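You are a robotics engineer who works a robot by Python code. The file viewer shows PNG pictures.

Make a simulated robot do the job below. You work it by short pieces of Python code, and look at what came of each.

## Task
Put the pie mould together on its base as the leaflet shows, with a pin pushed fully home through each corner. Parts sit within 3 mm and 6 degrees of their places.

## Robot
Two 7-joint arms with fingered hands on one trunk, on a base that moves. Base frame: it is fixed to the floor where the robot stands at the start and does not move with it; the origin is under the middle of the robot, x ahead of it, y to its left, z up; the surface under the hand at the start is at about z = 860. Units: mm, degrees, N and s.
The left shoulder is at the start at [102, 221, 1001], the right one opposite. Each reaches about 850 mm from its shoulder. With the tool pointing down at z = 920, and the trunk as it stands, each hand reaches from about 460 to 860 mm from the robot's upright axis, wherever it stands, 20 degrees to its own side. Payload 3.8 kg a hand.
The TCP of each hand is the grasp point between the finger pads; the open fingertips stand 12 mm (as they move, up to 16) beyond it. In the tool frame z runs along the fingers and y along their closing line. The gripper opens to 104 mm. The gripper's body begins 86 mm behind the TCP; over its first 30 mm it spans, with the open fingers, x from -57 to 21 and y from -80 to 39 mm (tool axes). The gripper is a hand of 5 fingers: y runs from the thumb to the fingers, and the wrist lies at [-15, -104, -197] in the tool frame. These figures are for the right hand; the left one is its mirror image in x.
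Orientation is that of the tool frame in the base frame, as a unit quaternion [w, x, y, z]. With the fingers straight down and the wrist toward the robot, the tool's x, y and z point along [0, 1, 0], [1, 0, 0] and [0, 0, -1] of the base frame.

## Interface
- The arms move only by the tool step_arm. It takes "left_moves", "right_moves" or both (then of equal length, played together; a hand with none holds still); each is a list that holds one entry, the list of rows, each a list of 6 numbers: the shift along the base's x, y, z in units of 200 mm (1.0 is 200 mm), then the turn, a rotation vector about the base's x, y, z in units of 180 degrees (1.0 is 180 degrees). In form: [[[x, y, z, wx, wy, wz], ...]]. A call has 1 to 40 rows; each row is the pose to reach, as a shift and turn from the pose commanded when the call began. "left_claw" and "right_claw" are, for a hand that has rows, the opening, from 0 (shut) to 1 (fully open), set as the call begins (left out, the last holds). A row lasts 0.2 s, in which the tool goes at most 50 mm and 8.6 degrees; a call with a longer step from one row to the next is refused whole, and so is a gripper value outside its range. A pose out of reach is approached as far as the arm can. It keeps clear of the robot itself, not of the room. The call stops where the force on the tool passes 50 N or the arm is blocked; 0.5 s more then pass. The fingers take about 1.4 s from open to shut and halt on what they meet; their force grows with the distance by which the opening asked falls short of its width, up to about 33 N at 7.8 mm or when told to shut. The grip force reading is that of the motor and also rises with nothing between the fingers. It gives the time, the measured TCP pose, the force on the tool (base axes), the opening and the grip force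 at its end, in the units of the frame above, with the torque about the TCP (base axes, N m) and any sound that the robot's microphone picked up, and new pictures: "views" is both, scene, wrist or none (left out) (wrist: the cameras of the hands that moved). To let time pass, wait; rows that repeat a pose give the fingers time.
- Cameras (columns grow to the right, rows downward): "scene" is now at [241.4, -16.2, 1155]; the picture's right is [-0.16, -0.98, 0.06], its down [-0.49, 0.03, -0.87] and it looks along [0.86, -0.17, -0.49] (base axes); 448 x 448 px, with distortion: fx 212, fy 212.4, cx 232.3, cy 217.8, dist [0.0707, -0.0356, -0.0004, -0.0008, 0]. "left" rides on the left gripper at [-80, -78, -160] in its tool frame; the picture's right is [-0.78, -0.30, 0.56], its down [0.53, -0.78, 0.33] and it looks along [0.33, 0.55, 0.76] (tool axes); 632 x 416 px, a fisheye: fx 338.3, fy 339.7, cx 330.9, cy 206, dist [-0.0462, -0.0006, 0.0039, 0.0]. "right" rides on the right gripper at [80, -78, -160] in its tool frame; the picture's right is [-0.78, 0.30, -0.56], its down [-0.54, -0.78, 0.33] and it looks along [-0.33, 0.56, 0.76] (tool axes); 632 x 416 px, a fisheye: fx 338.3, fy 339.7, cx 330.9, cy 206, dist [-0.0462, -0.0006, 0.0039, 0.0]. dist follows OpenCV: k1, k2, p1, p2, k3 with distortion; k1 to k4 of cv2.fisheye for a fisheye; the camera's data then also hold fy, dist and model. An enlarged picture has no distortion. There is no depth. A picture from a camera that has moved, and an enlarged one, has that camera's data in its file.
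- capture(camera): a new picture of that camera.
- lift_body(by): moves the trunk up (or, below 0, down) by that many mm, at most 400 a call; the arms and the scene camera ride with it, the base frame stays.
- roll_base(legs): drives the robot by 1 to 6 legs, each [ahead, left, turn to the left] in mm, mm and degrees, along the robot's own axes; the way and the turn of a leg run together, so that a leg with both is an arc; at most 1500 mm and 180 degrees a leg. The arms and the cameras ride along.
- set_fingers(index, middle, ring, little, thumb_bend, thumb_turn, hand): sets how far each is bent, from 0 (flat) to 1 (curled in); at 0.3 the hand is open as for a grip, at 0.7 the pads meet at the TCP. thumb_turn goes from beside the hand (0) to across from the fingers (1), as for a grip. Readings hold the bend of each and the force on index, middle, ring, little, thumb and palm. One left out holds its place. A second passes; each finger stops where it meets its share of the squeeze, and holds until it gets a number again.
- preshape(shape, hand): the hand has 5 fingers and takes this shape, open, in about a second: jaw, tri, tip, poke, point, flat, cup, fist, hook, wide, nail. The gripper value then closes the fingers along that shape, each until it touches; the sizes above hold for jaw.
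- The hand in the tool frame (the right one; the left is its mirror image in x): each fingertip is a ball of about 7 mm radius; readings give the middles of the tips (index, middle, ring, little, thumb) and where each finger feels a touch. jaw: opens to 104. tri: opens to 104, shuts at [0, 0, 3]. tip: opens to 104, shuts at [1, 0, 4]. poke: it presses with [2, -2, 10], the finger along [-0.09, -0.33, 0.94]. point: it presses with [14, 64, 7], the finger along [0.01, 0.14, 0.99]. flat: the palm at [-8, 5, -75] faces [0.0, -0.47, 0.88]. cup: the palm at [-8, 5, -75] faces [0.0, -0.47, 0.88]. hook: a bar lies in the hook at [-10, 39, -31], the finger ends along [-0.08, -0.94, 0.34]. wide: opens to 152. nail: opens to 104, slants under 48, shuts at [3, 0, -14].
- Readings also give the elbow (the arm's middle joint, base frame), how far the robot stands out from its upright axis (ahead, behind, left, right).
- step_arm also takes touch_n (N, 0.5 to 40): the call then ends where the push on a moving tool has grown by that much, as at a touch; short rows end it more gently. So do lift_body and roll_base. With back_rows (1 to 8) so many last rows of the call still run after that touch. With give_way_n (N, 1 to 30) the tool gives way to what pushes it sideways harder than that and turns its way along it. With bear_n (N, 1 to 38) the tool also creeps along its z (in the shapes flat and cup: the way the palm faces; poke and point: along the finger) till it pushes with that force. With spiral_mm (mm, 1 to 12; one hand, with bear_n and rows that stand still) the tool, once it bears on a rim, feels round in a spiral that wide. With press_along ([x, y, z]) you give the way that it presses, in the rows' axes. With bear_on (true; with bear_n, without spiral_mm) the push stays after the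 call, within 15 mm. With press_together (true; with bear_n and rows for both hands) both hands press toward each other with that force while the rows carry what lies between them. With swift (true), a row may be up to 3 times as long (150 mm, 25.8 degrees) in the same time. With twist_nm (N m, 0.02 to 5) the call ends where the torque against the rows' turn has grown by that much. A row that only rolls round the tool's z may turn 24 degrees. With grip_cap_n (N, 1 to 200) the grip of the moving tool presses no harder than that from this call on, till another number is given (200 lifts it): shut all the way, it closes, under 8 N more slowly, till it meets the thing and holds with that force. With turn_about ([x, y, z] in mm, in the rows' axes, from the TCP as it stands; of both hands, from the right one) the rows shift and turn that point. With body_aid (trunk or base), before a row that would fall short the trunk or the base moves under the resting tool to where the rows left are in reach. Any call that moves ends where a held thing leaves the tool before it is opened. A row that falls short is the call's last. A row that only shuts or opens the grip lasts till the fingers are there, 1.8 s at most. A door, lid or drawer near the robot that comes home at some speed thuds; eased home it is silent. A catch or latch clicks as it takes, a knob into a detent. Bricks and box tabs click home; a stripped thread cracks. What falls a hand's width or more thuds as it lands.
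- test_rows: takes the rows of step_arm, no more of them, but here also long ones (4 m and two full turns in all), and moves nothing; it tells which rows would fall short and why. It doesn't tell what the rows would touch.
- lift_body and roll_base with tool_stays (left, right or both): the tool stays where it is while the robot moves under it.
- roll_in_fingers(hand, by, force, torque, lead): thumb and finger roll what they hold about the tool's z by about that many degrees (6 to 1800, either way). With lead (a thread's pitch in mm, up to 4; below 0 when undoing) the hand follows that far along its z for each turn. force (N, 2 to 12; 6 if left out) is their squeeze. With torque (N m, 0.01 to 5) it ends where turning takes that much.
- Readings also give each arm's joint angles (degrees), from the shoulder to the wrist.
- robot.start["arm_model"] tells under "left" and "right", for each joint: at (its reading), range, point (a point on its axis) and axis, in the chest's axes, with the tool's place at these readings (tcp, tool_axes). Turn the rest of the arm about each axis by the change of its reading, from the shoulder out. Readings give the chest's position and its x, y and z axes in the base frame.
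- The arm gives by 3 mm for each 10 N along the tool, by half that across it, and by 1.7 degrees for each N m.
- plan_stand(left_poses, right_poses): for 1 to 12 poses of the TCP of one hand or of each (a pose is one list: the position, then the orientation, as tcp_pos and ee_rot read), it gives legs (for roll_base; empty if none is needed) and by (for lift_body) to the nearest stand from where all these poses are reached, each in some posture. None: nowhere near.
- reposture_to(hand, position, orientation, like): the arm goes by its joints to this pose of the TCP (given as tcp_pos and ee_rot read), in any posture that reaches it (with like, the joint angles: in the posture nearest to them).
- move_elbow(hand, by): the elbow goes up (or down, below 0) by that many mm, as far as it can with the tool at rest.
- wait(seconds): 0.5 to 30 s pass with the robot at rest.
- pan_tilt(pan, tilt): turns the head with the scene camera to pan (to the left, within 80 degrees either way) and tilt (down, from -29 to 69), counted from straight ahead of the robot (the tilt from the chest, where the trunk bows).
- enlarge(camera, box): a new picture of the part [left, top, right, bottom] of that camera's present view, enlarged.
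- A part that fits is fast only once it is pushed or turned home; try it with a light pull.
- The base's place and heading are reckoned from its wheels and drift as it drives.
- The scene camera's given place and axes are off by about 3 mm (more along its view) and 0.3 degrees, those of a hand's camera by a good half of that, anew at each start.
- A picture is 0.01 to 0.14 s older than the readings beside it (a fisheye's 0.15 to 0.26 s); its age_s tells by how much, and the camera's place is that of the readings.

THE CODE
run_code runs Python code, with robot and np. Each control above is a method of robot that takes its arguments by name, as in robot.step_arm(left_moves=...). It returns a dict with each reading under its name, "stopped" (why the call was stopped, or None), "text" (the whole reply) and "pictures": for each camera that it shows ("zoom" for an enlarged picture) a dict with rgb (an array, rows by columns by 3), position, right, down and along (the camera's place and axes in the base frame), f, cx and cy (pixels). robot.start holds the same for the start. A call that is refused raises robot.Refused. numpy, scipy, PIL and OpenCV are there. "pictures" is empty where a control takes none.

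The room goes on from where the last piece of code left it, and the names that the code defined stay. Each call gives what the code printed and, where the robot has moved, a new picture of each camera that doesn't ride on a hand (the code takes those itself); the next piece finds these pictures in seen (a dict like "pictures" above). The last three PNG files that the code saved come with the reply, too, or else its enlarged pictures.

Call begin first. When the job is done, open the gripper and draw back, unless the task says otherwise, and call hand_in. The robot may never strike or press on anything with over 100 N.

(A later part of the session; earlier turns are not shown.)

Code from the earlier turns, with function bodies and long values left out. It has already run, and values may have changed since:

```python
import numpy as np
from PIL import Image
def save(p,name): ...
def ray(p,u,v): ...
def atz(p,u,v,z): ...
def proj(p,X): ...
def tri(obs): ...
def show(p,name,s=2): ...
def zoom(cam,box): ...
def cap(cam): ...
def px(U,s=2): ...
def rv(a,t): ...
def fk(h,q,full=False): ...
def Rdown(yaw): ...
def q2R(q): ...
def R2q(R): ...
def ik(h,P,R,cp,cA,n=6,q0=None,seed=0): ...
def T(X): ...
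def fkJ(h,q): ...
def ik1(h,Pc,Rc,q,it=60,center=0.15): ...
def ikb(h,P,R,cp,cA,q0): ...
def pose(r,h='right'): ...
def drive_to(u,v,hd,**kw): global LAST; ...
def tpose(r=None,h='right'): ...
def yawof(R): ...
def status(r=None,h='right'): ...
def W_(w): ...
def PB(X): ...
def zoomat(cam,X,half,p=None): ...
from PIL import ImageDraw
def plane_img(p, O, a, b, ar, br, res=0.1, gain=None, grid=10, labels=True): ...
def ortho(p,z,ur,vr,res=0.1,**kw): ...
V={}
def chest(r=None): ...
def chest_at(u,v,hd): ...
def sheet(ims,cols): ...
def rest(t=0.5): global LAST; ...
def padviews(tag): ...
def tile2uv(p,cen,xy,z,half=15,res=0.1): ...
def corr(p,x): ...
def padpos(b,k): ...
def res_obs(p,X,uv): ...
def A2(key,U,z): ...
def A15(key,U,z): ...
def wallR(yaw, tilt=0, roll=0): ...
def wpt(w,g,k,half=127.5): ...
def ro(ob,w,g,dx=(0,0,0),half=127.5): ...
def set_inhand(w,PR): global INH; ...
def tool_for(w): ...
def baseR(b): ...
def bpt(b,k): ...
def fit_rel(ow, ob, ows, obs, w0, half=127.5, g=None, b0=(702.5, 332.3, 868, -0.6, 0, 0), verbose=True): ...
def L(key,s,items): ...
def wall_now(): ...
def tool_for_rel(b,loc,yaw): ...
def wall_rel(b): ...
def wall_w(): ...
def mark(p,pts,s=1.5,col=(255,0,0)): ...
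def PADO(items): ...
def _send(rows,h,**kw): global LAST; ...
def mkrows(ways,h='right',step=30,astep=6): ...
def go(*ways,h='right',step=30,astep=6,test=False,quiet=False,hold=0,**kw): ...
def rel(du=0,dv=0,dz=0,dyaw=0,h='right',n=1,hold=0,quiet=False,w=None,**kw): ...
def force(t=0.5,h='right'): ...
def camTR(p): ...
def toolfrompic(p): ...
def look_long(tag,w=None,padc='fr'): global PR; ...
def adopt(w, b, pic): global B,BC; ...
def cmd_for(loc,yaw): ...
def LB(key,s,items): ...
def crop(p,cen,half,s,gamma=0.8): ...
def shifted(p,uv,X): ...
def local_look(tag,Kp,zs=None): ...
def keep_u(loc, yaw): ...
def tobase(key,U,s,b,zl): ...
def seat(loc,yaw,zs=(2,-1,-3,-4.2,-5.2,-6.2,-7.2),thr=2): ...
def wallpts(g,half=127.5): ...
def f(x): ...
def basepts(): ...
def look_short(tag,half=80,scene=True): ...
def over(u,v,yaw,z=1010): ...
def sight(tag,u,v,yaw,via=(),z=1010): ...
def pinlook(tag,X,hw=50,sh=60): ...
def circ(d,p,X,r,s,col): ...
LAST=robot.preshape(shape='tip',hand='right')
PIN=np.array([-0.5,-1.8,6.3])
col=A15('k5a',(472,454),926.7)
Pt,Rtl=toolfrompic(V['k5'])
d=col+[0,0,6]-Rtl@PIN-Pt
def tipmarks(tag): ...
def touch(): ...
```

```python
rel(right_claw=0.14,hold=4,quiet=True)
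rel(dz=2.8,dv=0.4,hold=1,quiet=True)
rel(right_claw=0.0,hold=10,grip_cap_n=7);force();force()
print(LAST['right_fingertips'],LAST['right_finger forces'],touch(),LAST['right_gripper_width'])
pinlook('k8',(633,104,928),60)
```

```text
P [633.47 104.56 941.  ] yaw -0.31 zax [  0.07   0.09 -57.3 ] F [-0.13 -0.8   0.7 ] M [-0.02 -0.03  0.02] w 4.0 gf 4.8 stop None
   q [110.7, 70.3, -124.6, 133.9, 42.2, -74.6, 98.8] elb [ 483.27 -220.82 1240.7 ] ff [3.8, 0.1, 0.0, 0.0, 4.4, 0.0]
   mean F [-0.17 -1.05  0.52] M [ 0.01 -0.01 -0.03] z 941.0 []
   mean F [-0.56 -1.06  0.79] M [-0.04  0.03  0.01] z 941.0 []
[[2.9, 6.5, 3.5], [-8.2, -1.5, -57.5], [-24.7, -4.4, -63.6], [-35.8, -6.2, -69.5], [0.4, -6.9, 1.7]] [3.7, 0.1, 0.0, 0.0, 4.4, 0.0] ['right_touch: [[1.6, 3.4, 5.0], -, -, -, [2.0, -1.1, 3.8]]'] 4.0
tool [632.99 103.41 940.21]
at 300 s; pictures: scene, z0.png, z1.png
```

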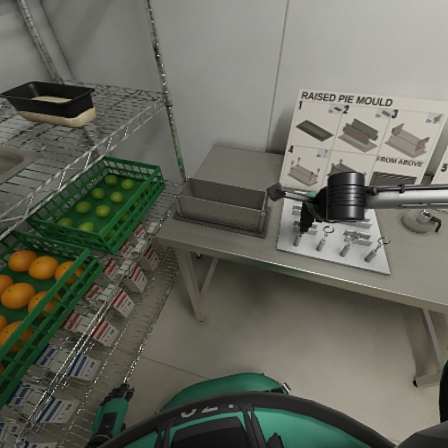

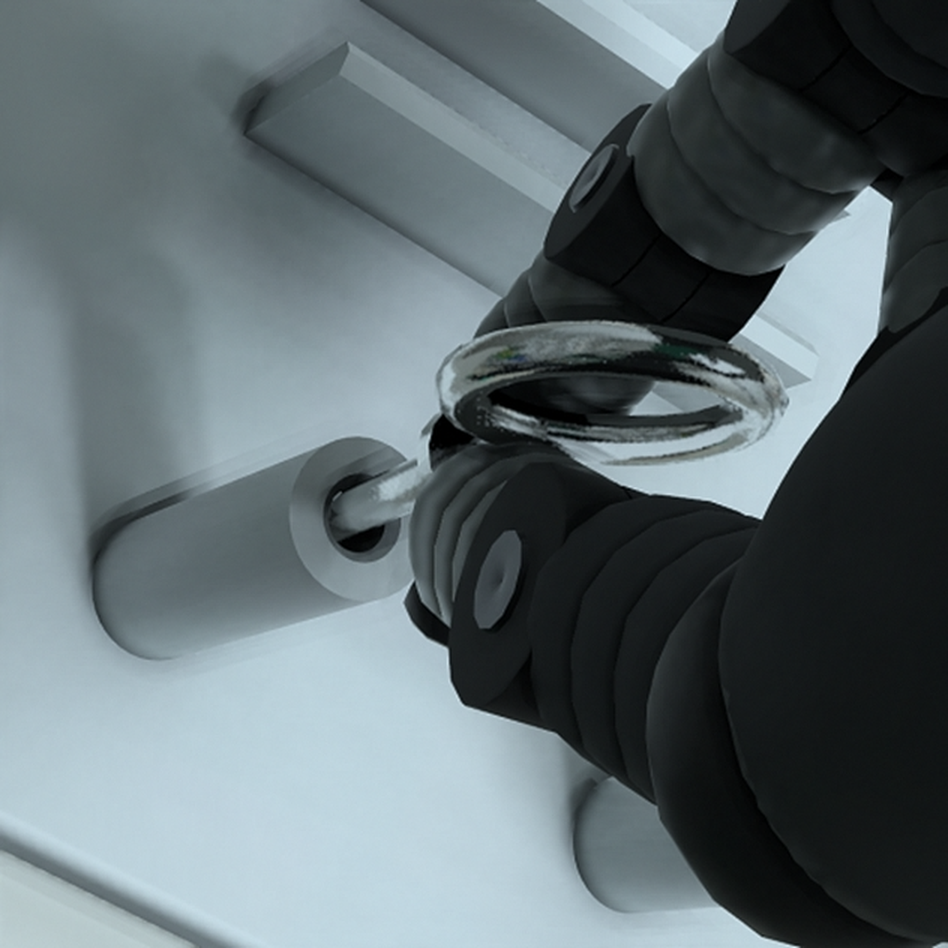

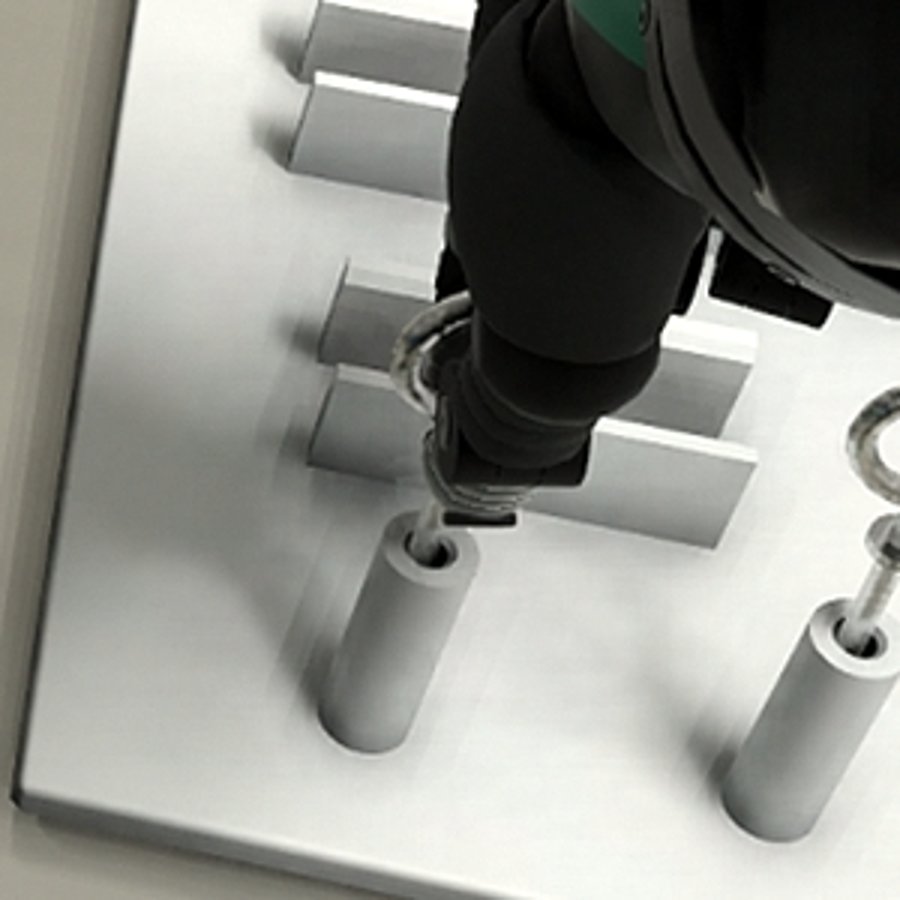

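```python
rel(dv=-1.5,dz=2,n=2,quiet=True);force();print(LAST['right_fingertips'][0],LAST['right_fingertips'][4],LAST['right_finger forces'],touch())
rel(dz=22,n=4,quiet=True);force();force(1.5);print(LAST['right_fingertips'][0],LAST['right_fingertips'][4],LAST['right_finger forces'],touch(),LAST['right_gripper_width'])
pinlook('k9',(633,104,940),65)
```

```text
mean F [ 0.04 -0.13 -0.52] M [-0.    0.01 -0.03] z 942.2 []
[0.6, 8.3, 4.4] [1.1, -7.3, 1.9] [2.2, 0.0, 0.0, 0.0, 1.8, 0.1] ['right_touch: [[2.9, 4.0, 5.4], -, -, -, [4.4, -0.8, 3.4]]']
   mean F [ 0.12 -0.14 -0.14] M [-0.   -0.02  0.02] z 965.0 []
   mean F [ 0.14 -0.05  0.14] M [-0.02 -0.01 -0.01] z 964.9 []
[2.6, 7.1, 3.6] [-0.2, -6.8, 2.2] [2.5, 0.1, 0.1, 0.0, 1.8, 0.0] ['right_touch: [[3.3, 3.1, 5.1], -, -, -, [3.1, -1.1, 1.2]]'] 2.4
tool [634.19 102.66 966.71]
at 305 s; pictures: scene, z0.png, z1.png
```

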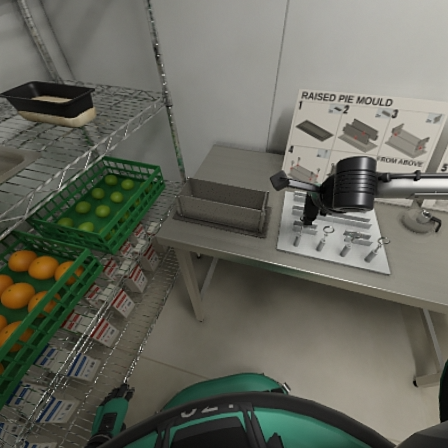

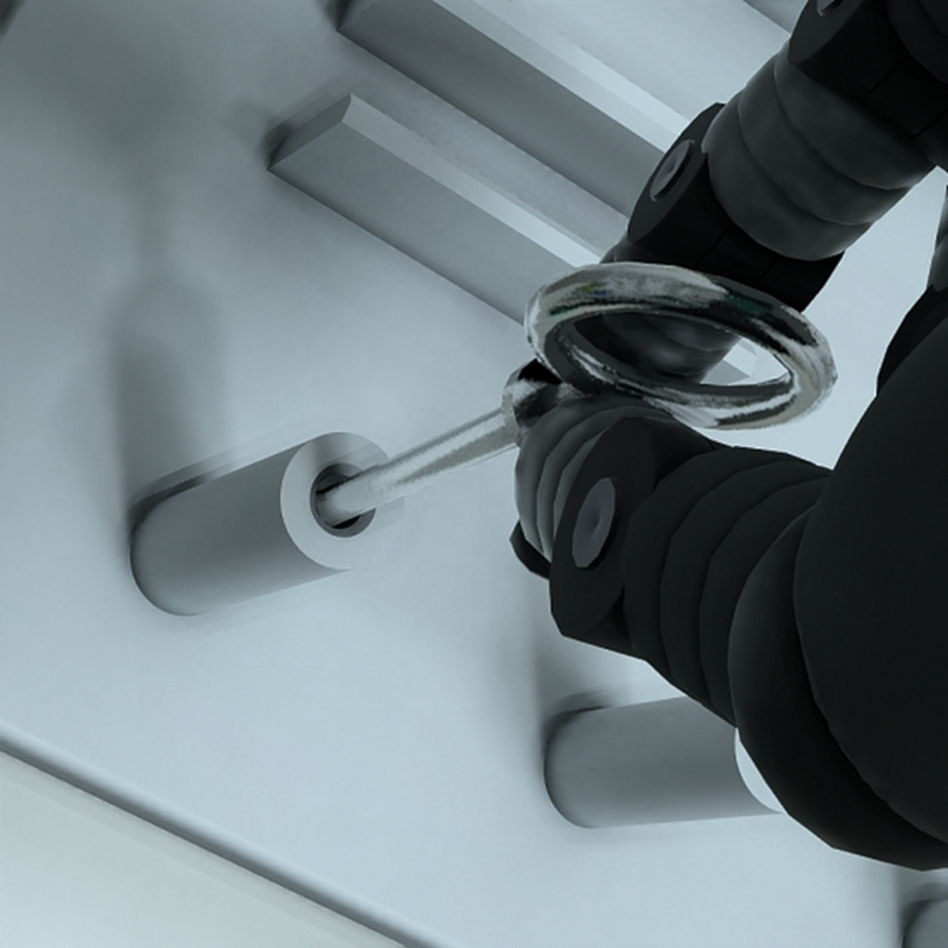

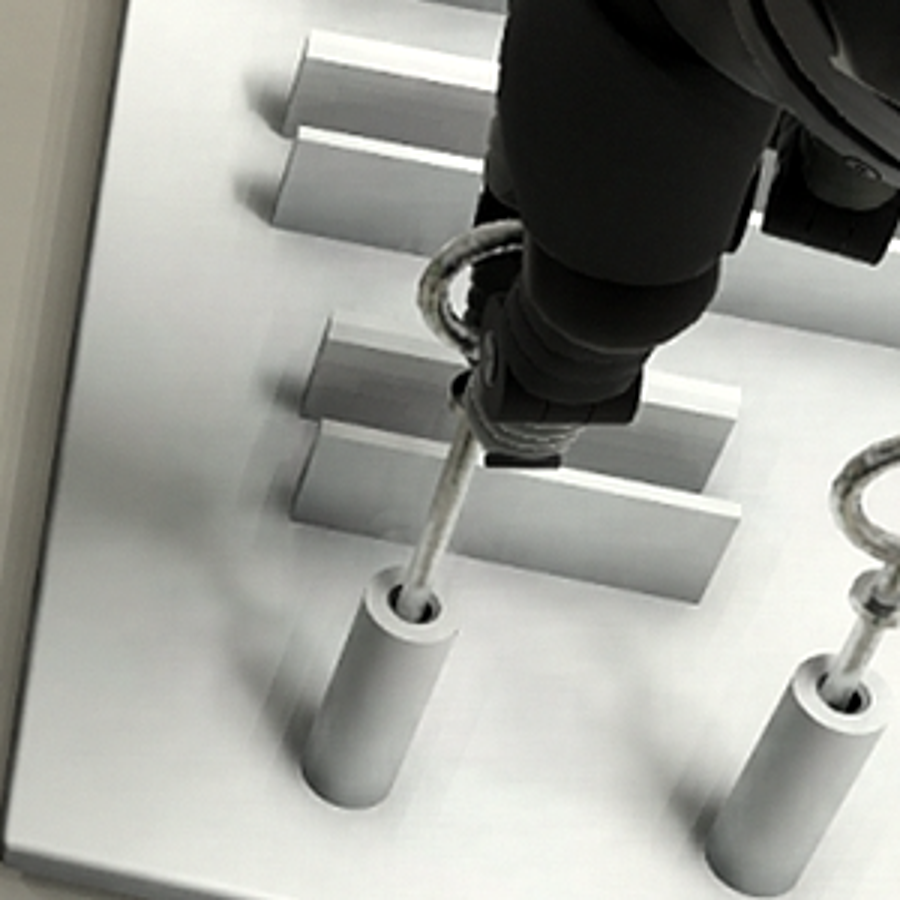

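```python
rel(dz=-22,n=5,touch_n=3,quiet=True);force()
rel(right_claw=0.22,hold=6,quiet=True)
rel(dz=50,n=4,quiet=True)
ways=[(640,40,1020,45),(633,-80,1010,90)]
if go(*ways,(633,-80,950,90),test=True):
    go(*ways,right_claw=0.36);rest();print(LAST['right_fingertips'])
    p=cap('right');show(p,'z2.png',1.5)
    pinlook('m1',(631,-80,930),50)
```

```text
mean F [-0.08 -0.38  0.03] M [-0.    0.04 -0.01] z 942.3 []
every row is in reach
P [ 632.25  -78.19 1009.3 ] yaw 90.21 zax [  0.14   0.49 -57.3 ] F [ 0.13  0.8  -0.6 ] M [-0.03  0.01 -0.03] w 34.6 gf 0.0 stop None
   q [126.0, 106.8, -119.1, 107.6, 115.9, -77.9, -65.7] elb [ 343.47 -305.45 1183.7 ] ff [0.1, 0.0, 0.0, 0.0, 0.0, 0.1]
[[0.0, 26.3, 3.4], [-9.6, -3.9, -47.0], [-24.9, -7.0, -55.5], [-36.1, -8.9, -61.8], [-0.3, -25.1, 3.2]]
tool [ 631.63  -77.34 1010.43]
at 315 s; pictures: scene, z2.png, z0.png, z1.png
```

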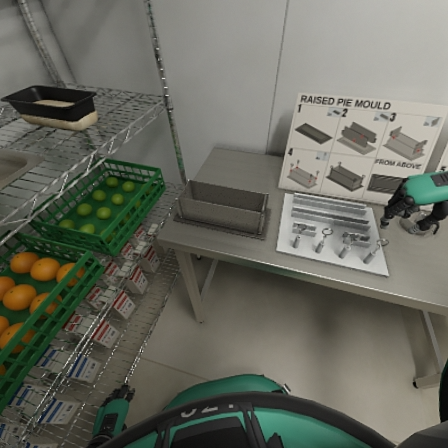

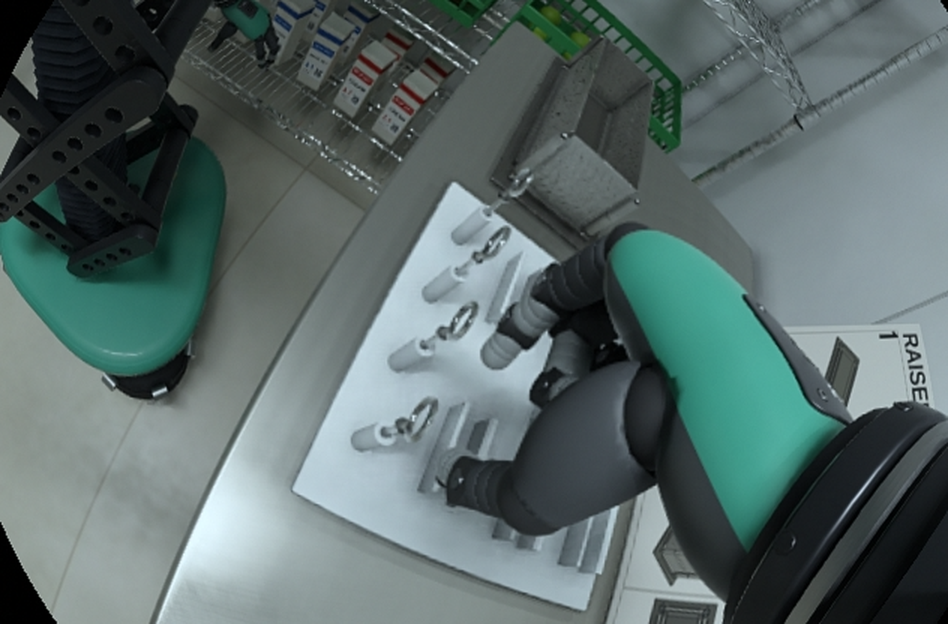

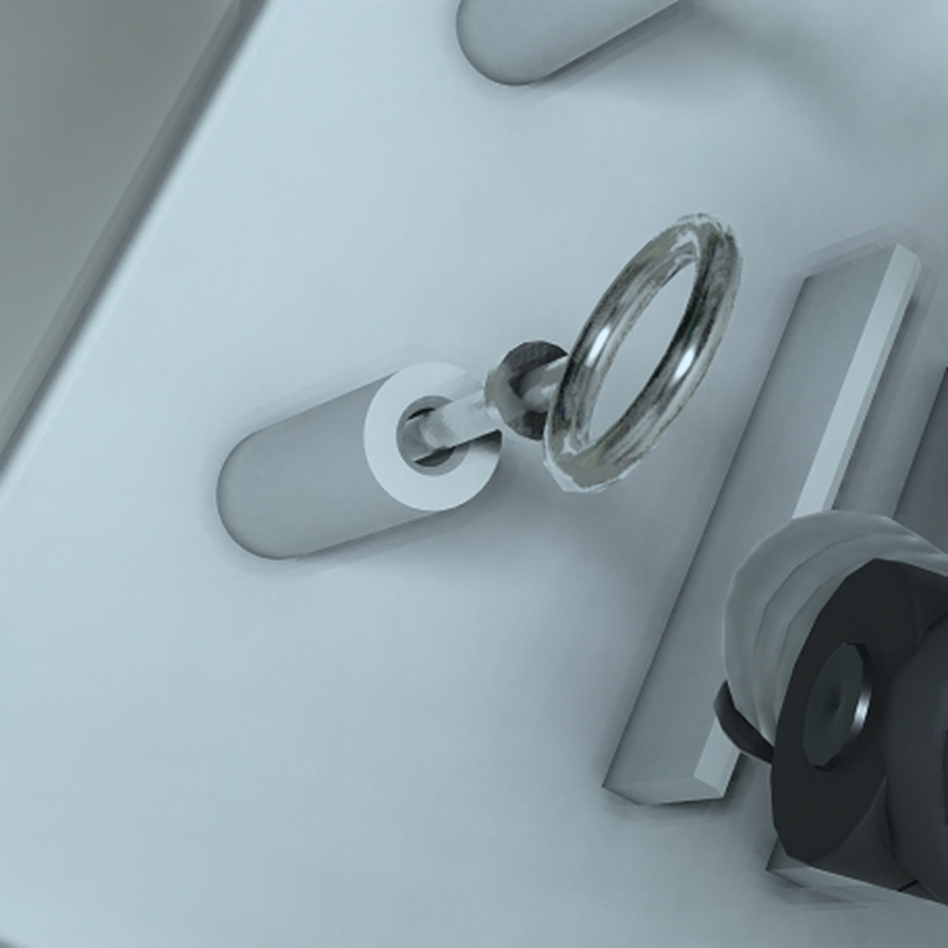

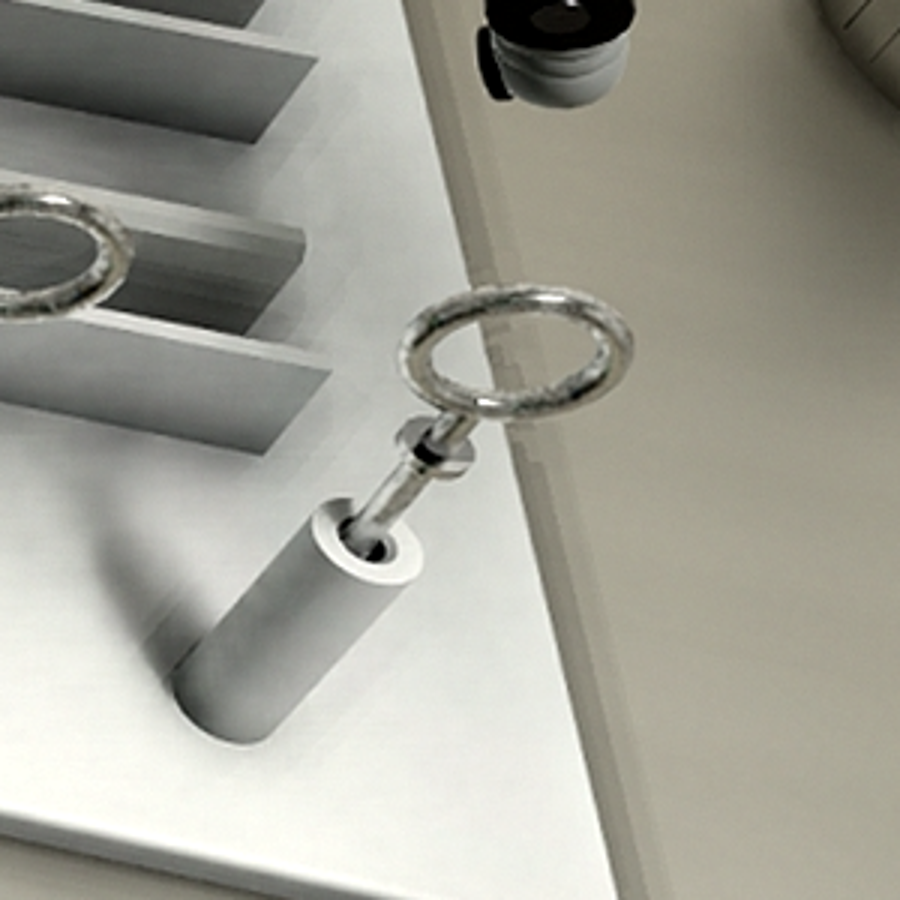

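```python
status()
```

```text
P [ 632.58  -77.96 1009.6 ] yaw 89.99 zax [  0.16   0.38 -57.3 ] F [-0.88 -0.22 -0.6 ] M [0.02 0.02 0.01] w 34.6 gf 0.1 stop None
   q [125.9, 106.7, -119.0, 107.7, 115.9, -77.9, -65.4] elb [ 341.23 -305.76 1185.7 ] ff [0.0, 0.0, 0.0, 0.1, 0.0, 0.0]
at 315 s; pictures: none, as the robot has not moved
```

```python
pinlook('m2',(632,-79,935))
print(LAST['right_fingertips'])
show(V['m2'],'z2.png',1.5)
```

```text
tool [ 631.63  -77.34 1010.43]
[[0.0, 26.3, 3.4], [-9.6, -3.9, -47.0], [-24.9, -7.0, -55.5], [-36.1, -8.9, -61.8], [-0.3, -25.1, 3.2]]
at 315 s; pictures: z0.png, z1.png, z2.png
```

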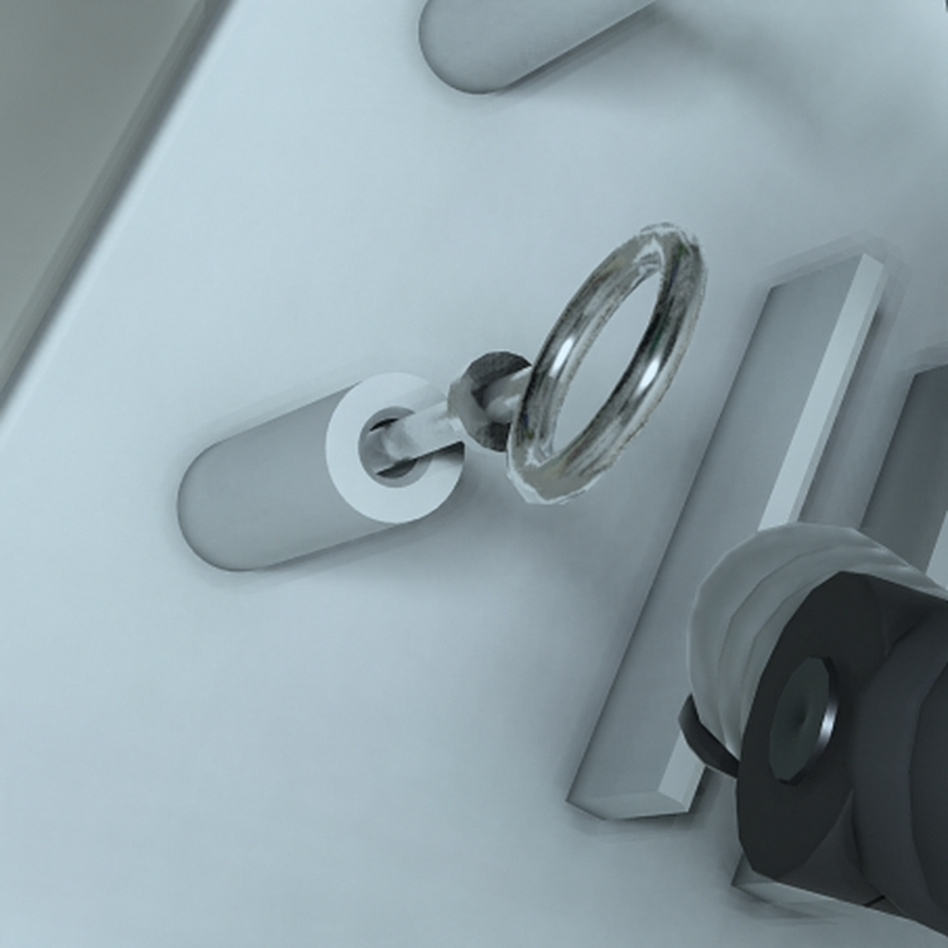

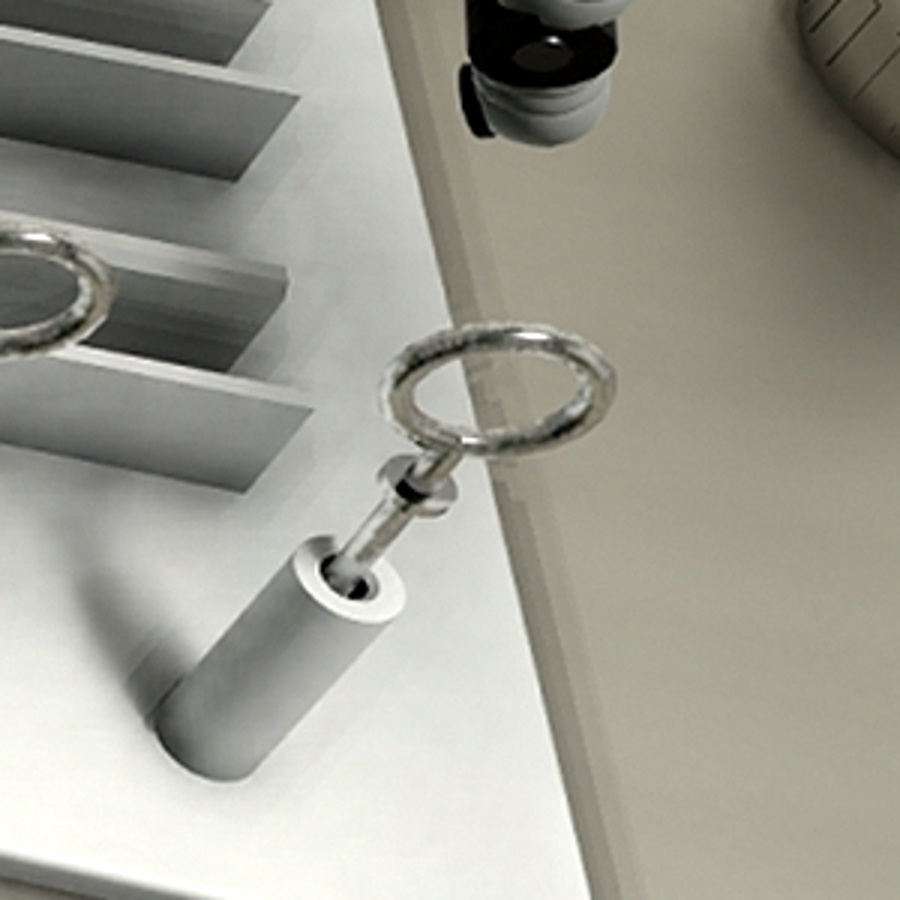

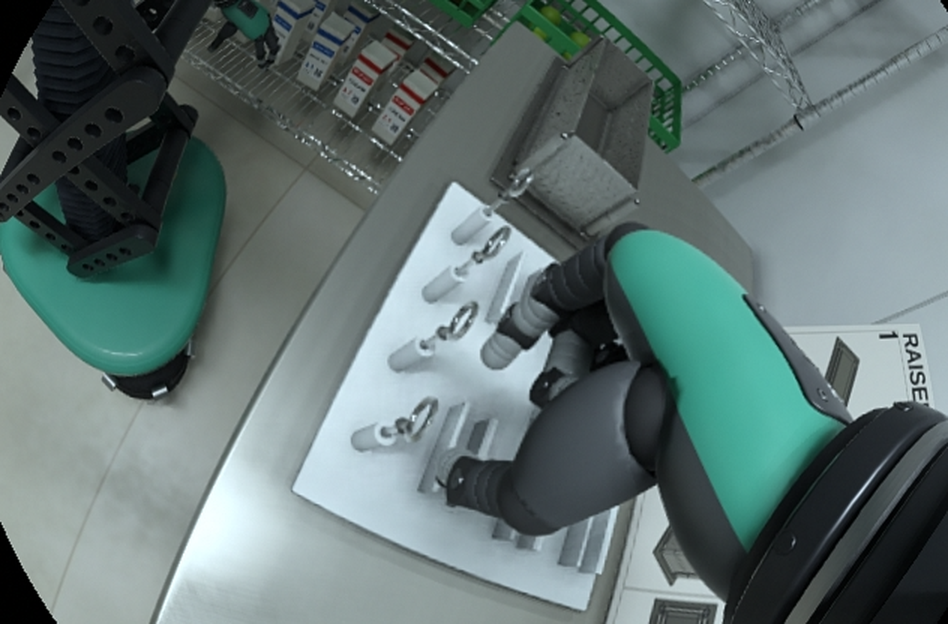

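```python
def pinsolve(tag,tube,ring,stube,sring,ztube=904.5):
    Xt=A15(tag+'a',tube,ztube)
    s=shifted(V[tag+'sc'],stube,Xt)
    X,e=tri([(V[tag+'a'],*px(ring,1.5)),(s,*sring)])
    print('tube',Xt,'ring tri',T(X),e,'ring@947.2',A15(tag+'a',ring,947.2),'scene@947.2',T(atz(s,*sring,947.2)))
    return T(X),s
X4,s=pinsolve('m2',(396,447),(607,363),(349,578),(498,388))
print(A15('m2a',(498,398),926.7))
def ringpts(C,yaw,r=11.4,n=24,tilt=None):
    a=np.radians(yaw);e=np.array([np.cos(a),np.sin(a),0]);ez=np.array([0,0,1.]) if tilt is None else tilt
    return [np.array(C)+r*(e*np.cos(t)+ez*np.sin(t)) for t in np.linspace(0,2*np.pi,n,endpoint=False)]
def drawring(p,C,yaws,s,name,r=11.4):
    im=Image.fromarray(p['rgb']).resize((int(p['rgb'].shape[1]*s),int(p['rgb'].shape[0]*s)),Image.BICUBIC);d=ImageDraw.Draw(im)
    for yaw,col in zip(yaws,[(255,0,0),(0,255,0),(0,0,255)]):
        for X in ringpts(C,yaw,r):
            u,v=(proj(p,PB(X))[0]+0.5)*s-0.5;d.ellipse([u-2,v-2,u+2,v+2],fill=col)
    im.save(name)
C=A15('m2a',(607,363),947.2)
drawring(V['m2a'],C,[90,100,80],1.5,'z0.png');drawring(s,T(atz(s,498,388,947.2)),[90,100,80],1,'z1.png')
```

```text
tube [632.37 -75.26 904.5 ] ring tri [633.25 -73.71 947.28] [0.14, 0.14] ring@947.2 [633.42 -73.59 947.2 ] scene@947.2 [633.15 -73.78 947.2 ]
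[632.49 -73.81 926.7 ]
at 315 s; pictures: z0.png, z1.png
```

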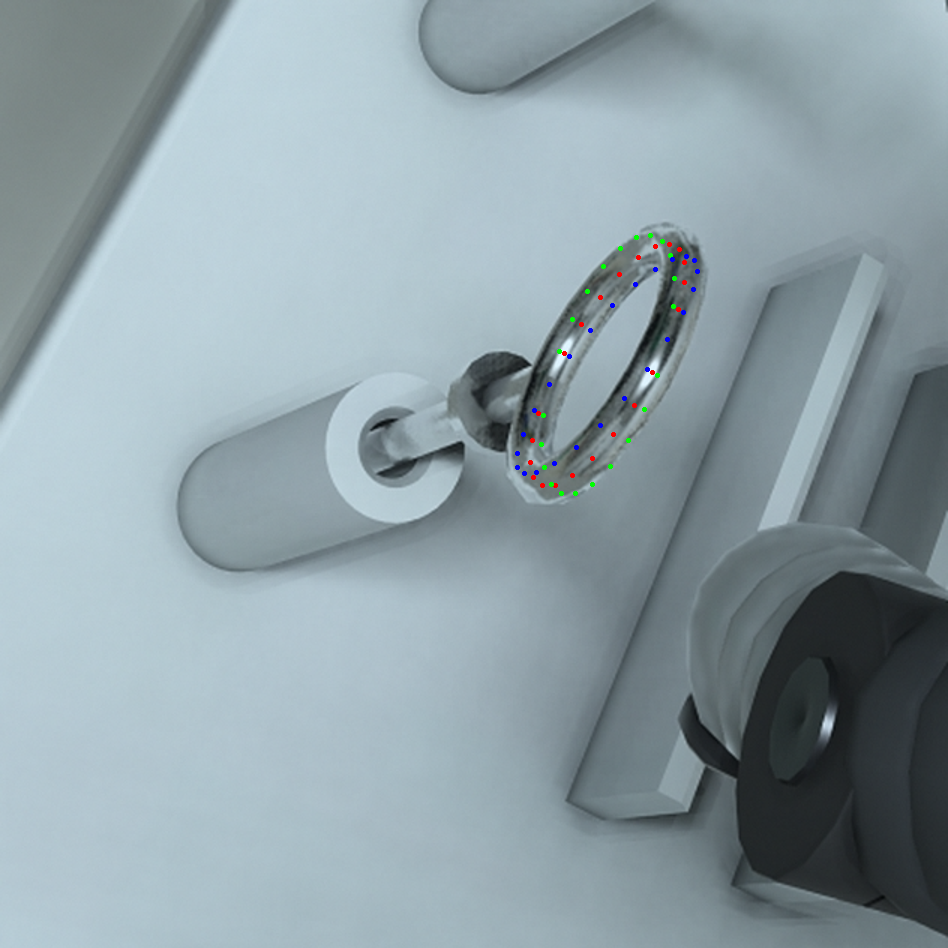

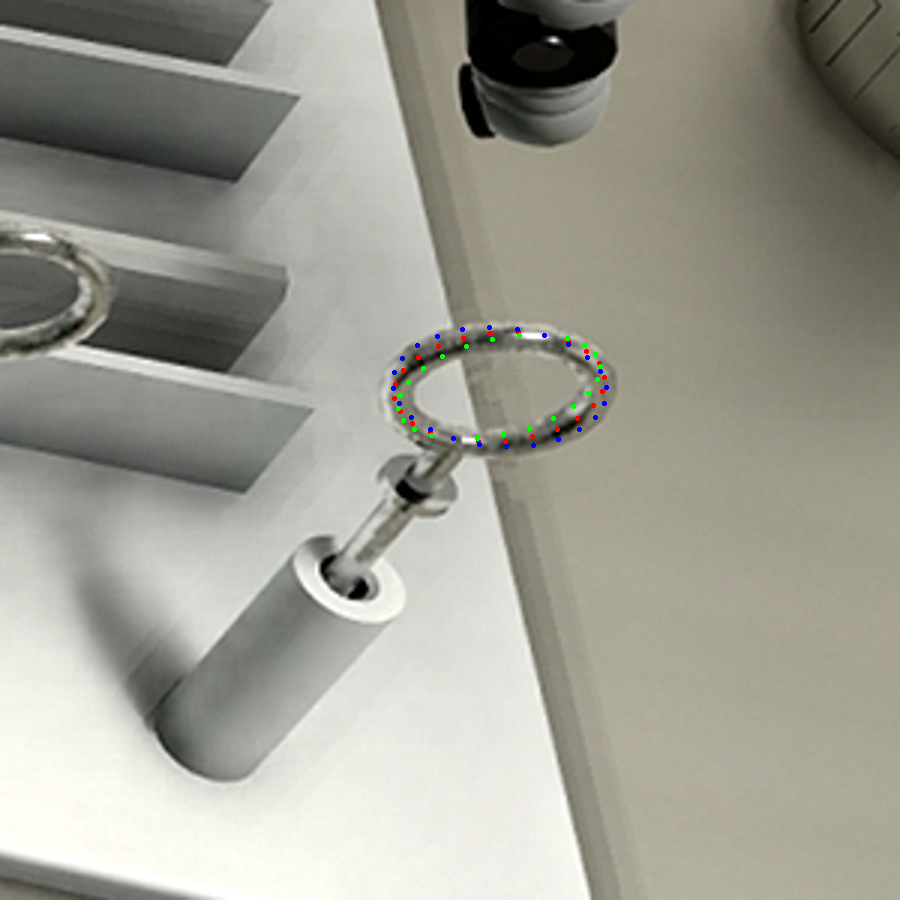

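```python
rel(1.3,5.5,-38,n=3,hold=1)
rest()
pinlook('m3',(633,-74,950),hw=60)
tipmarks('m3')
```

```text
P [635.54 -73.63 970.7 ] yaw 89.99 zax [  0.05   0.36 -57.3 ] F [0.37 0.14 0.2 ] M [-0.02  0.02  0.01] w 34.6 gf 0.0 stop None
   q [123.0, 105.6, -123.2, 106.7, 116.0, -71.8, -69.0] elb [ 344.6  -305.34 1185.1 ] ff [0.0, 0.0, 0.0, 0.0, 0.0, 0.1]
tool [633.5  -74.1  972.98]
{'pinch': (597, 427)}
at 316 s; pictures: scene, z1.png, z0.png
```

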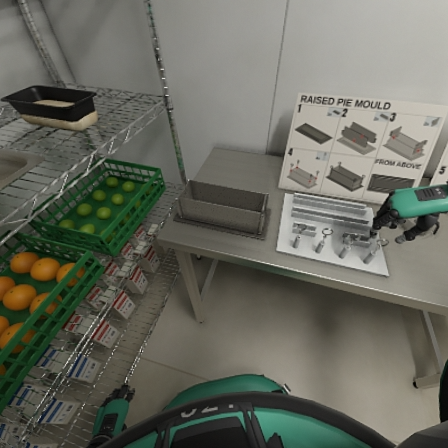

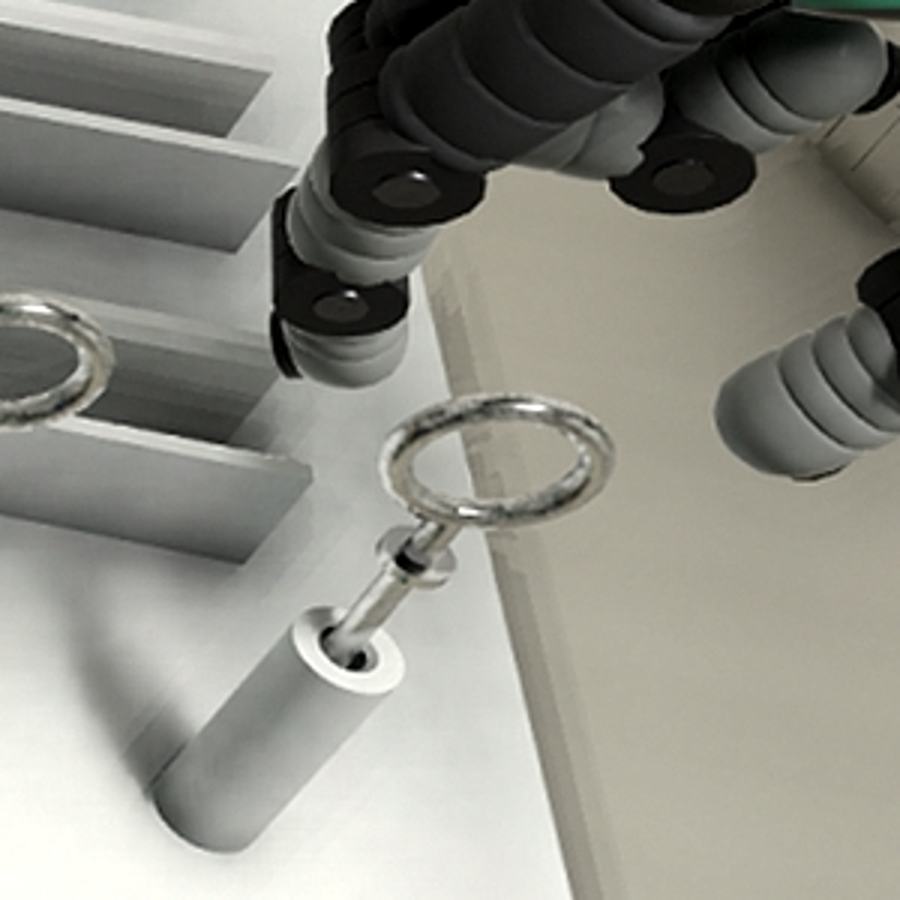

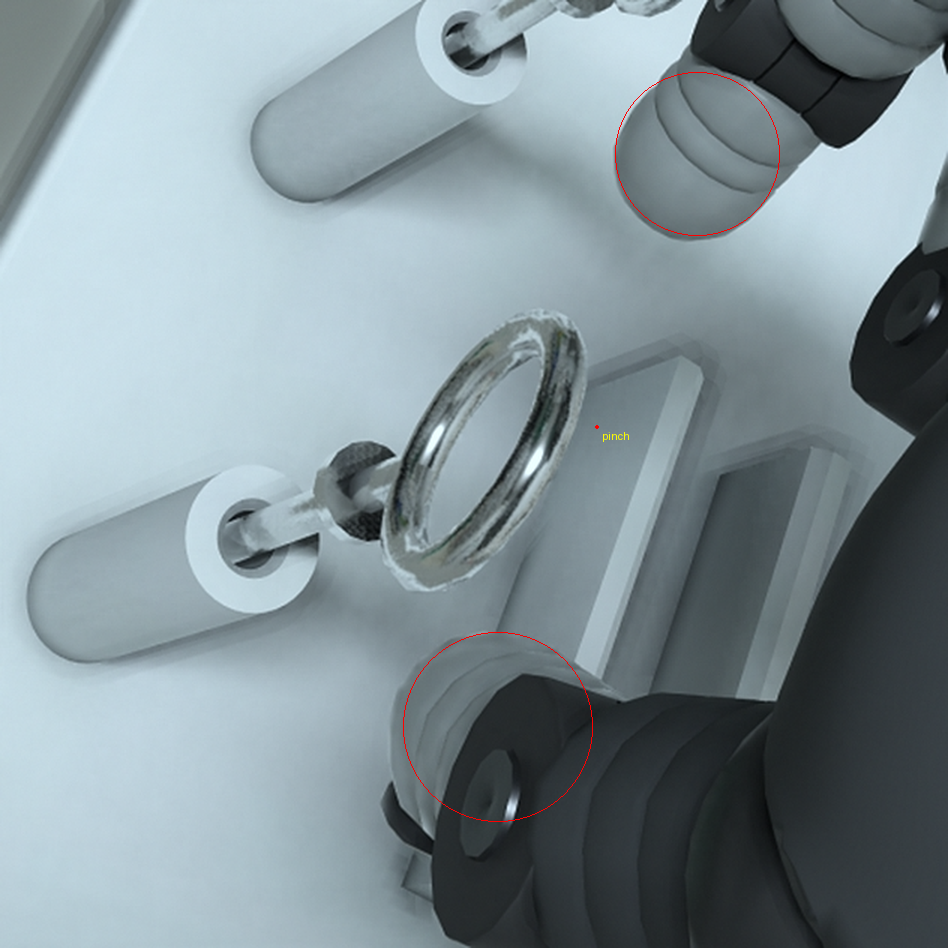

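```python
X4,s=pinsolve('m3',(252,538),(484,450),(349,650),(498,460))
s=shifted(V['m3sc'],(498,460),X4)
for nm,a,b in [('index',(697,157),(352,335)),('thumb',(487,728),(774,420))]:
    X,e=tri([(V['m3a'],*px(a,1.5)),(s,*b)]);Pt,Rtl=toolfrompic(V['m3']);print(nm,T(X),e,'rel ring',T(X)-X4,'tool',Rtl.T@(T(X)-Pt))
```

```text
tube [632.67 -75.69 904.5 ] ring tri [633.72 -74.13 947.31] [0.27, 0.27] ring@947.2 [634.03 -73.94 947.2 ] scene@947.2 [633.48 -74.21 947.2 ]
index [634.89 -48.55 964.74] [0.46, 0.46] rel ring [ 1.18 25.58 17.43] tool [-1.37 25.48  8.46]
thumb [635.84 -99.73 962.07] [0.12, 0.12] rel ring [  2.12 -25.59  14.76] tool [ -2.34 -25.72  10.68]
at 316 s; pictures: none, as the robot has not moved
```

```python
rel(-1.0,0,-17,n=3,hold=1,touch_n=3)
rest()
pinlook('m4',(633,-74,947),hw=55)
print(LAST['right_fingertips'])
```

```text
P [632.1  -73.86 955.8 ] yaw 89.99 zax [  0.05   0.36 -57.3 ] F [0.42 0.59 0.6 ] M [ 0.04 -0.02 -0.03] w 34.6 gf 0.1 stop None
   q [121.8, 105.2, -125.0, 106.3, 116.2, -69.2, -70.7] elb [ 344.6  -305.34 1185.1 ] ff [0.1, 0.0, 0.0, 0.0, 0.0, 0.0]
tool [632.5  -74.71 955.91]
[[0.0, 26.3, 3.4], [-9.6, -3.9, -47.0], [-24.9, -7.0, -55.5], [-36.1, -8.9, -61.8], [-0.3, -25.1, 3.2]]
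at 318 s; pictures: scene, z0.png, z1.png
```

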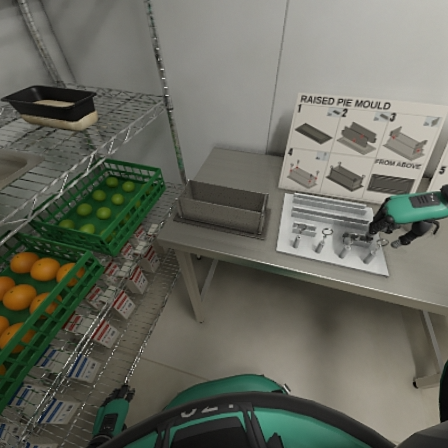

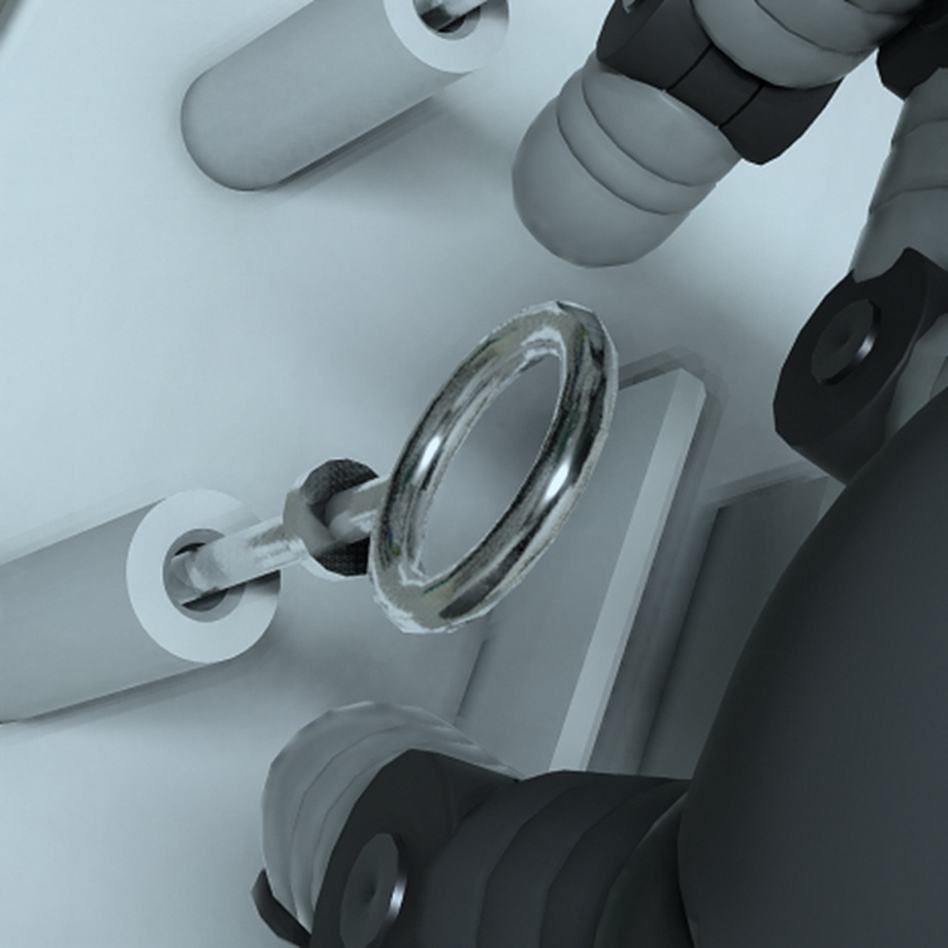

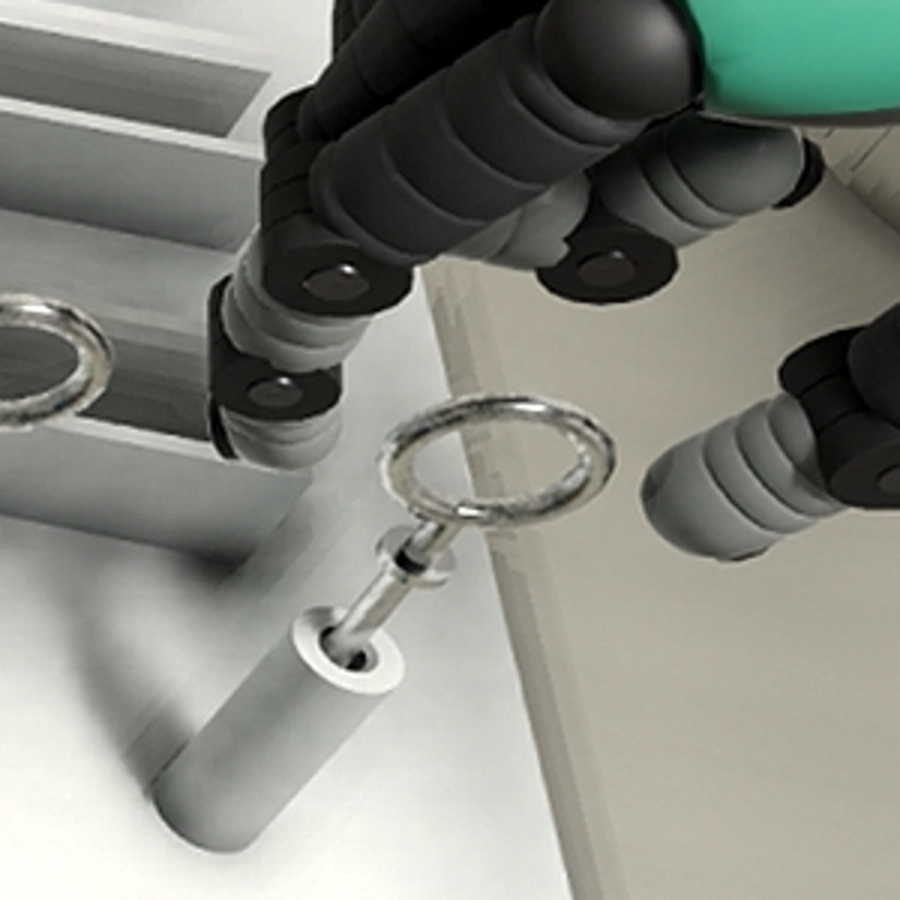

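```python
rel(0,0,0,n=1,hold=9,right_claw=0.0,grip_cap_n=7)
rest()
print(touch(),LAST['right_fingertips'])
pinlook('m5',(633,-74,940),hw=60)
```

```text
P [635.62 -76.38 955.6 ] yaw 89.87 zax [  0.16   0.38 -57.3 ] F [ 3.16 -2.98 -0.5 ] M [-0.02  0.02 -0.02] w 11.2 gf 7.0 stop None
   q [121.9, 105.1, -125.0, 106.1, 116.1, -69.2, -70.8] elb [ 344.53 -304.3  1188.1 ] ff [1.5, 0.0, 0.1, 0.0, 5.2, 0.1]
['right_touch: [[7.3, 7.9, -7.1], -, -, -, [1.1, -6.6, 1.1]]'] [[2.3, 5.1, 2.0], [-9.0, -1.4, -59.8], [-25.2, -5.1, -65.9], [-37.6, -5.1, -70.4], [-2.3, -11.3, 1.9]]
tool [634.57 -75.47 956.88]
at 321 s; pictures: scene, z0.png, z1.png
```

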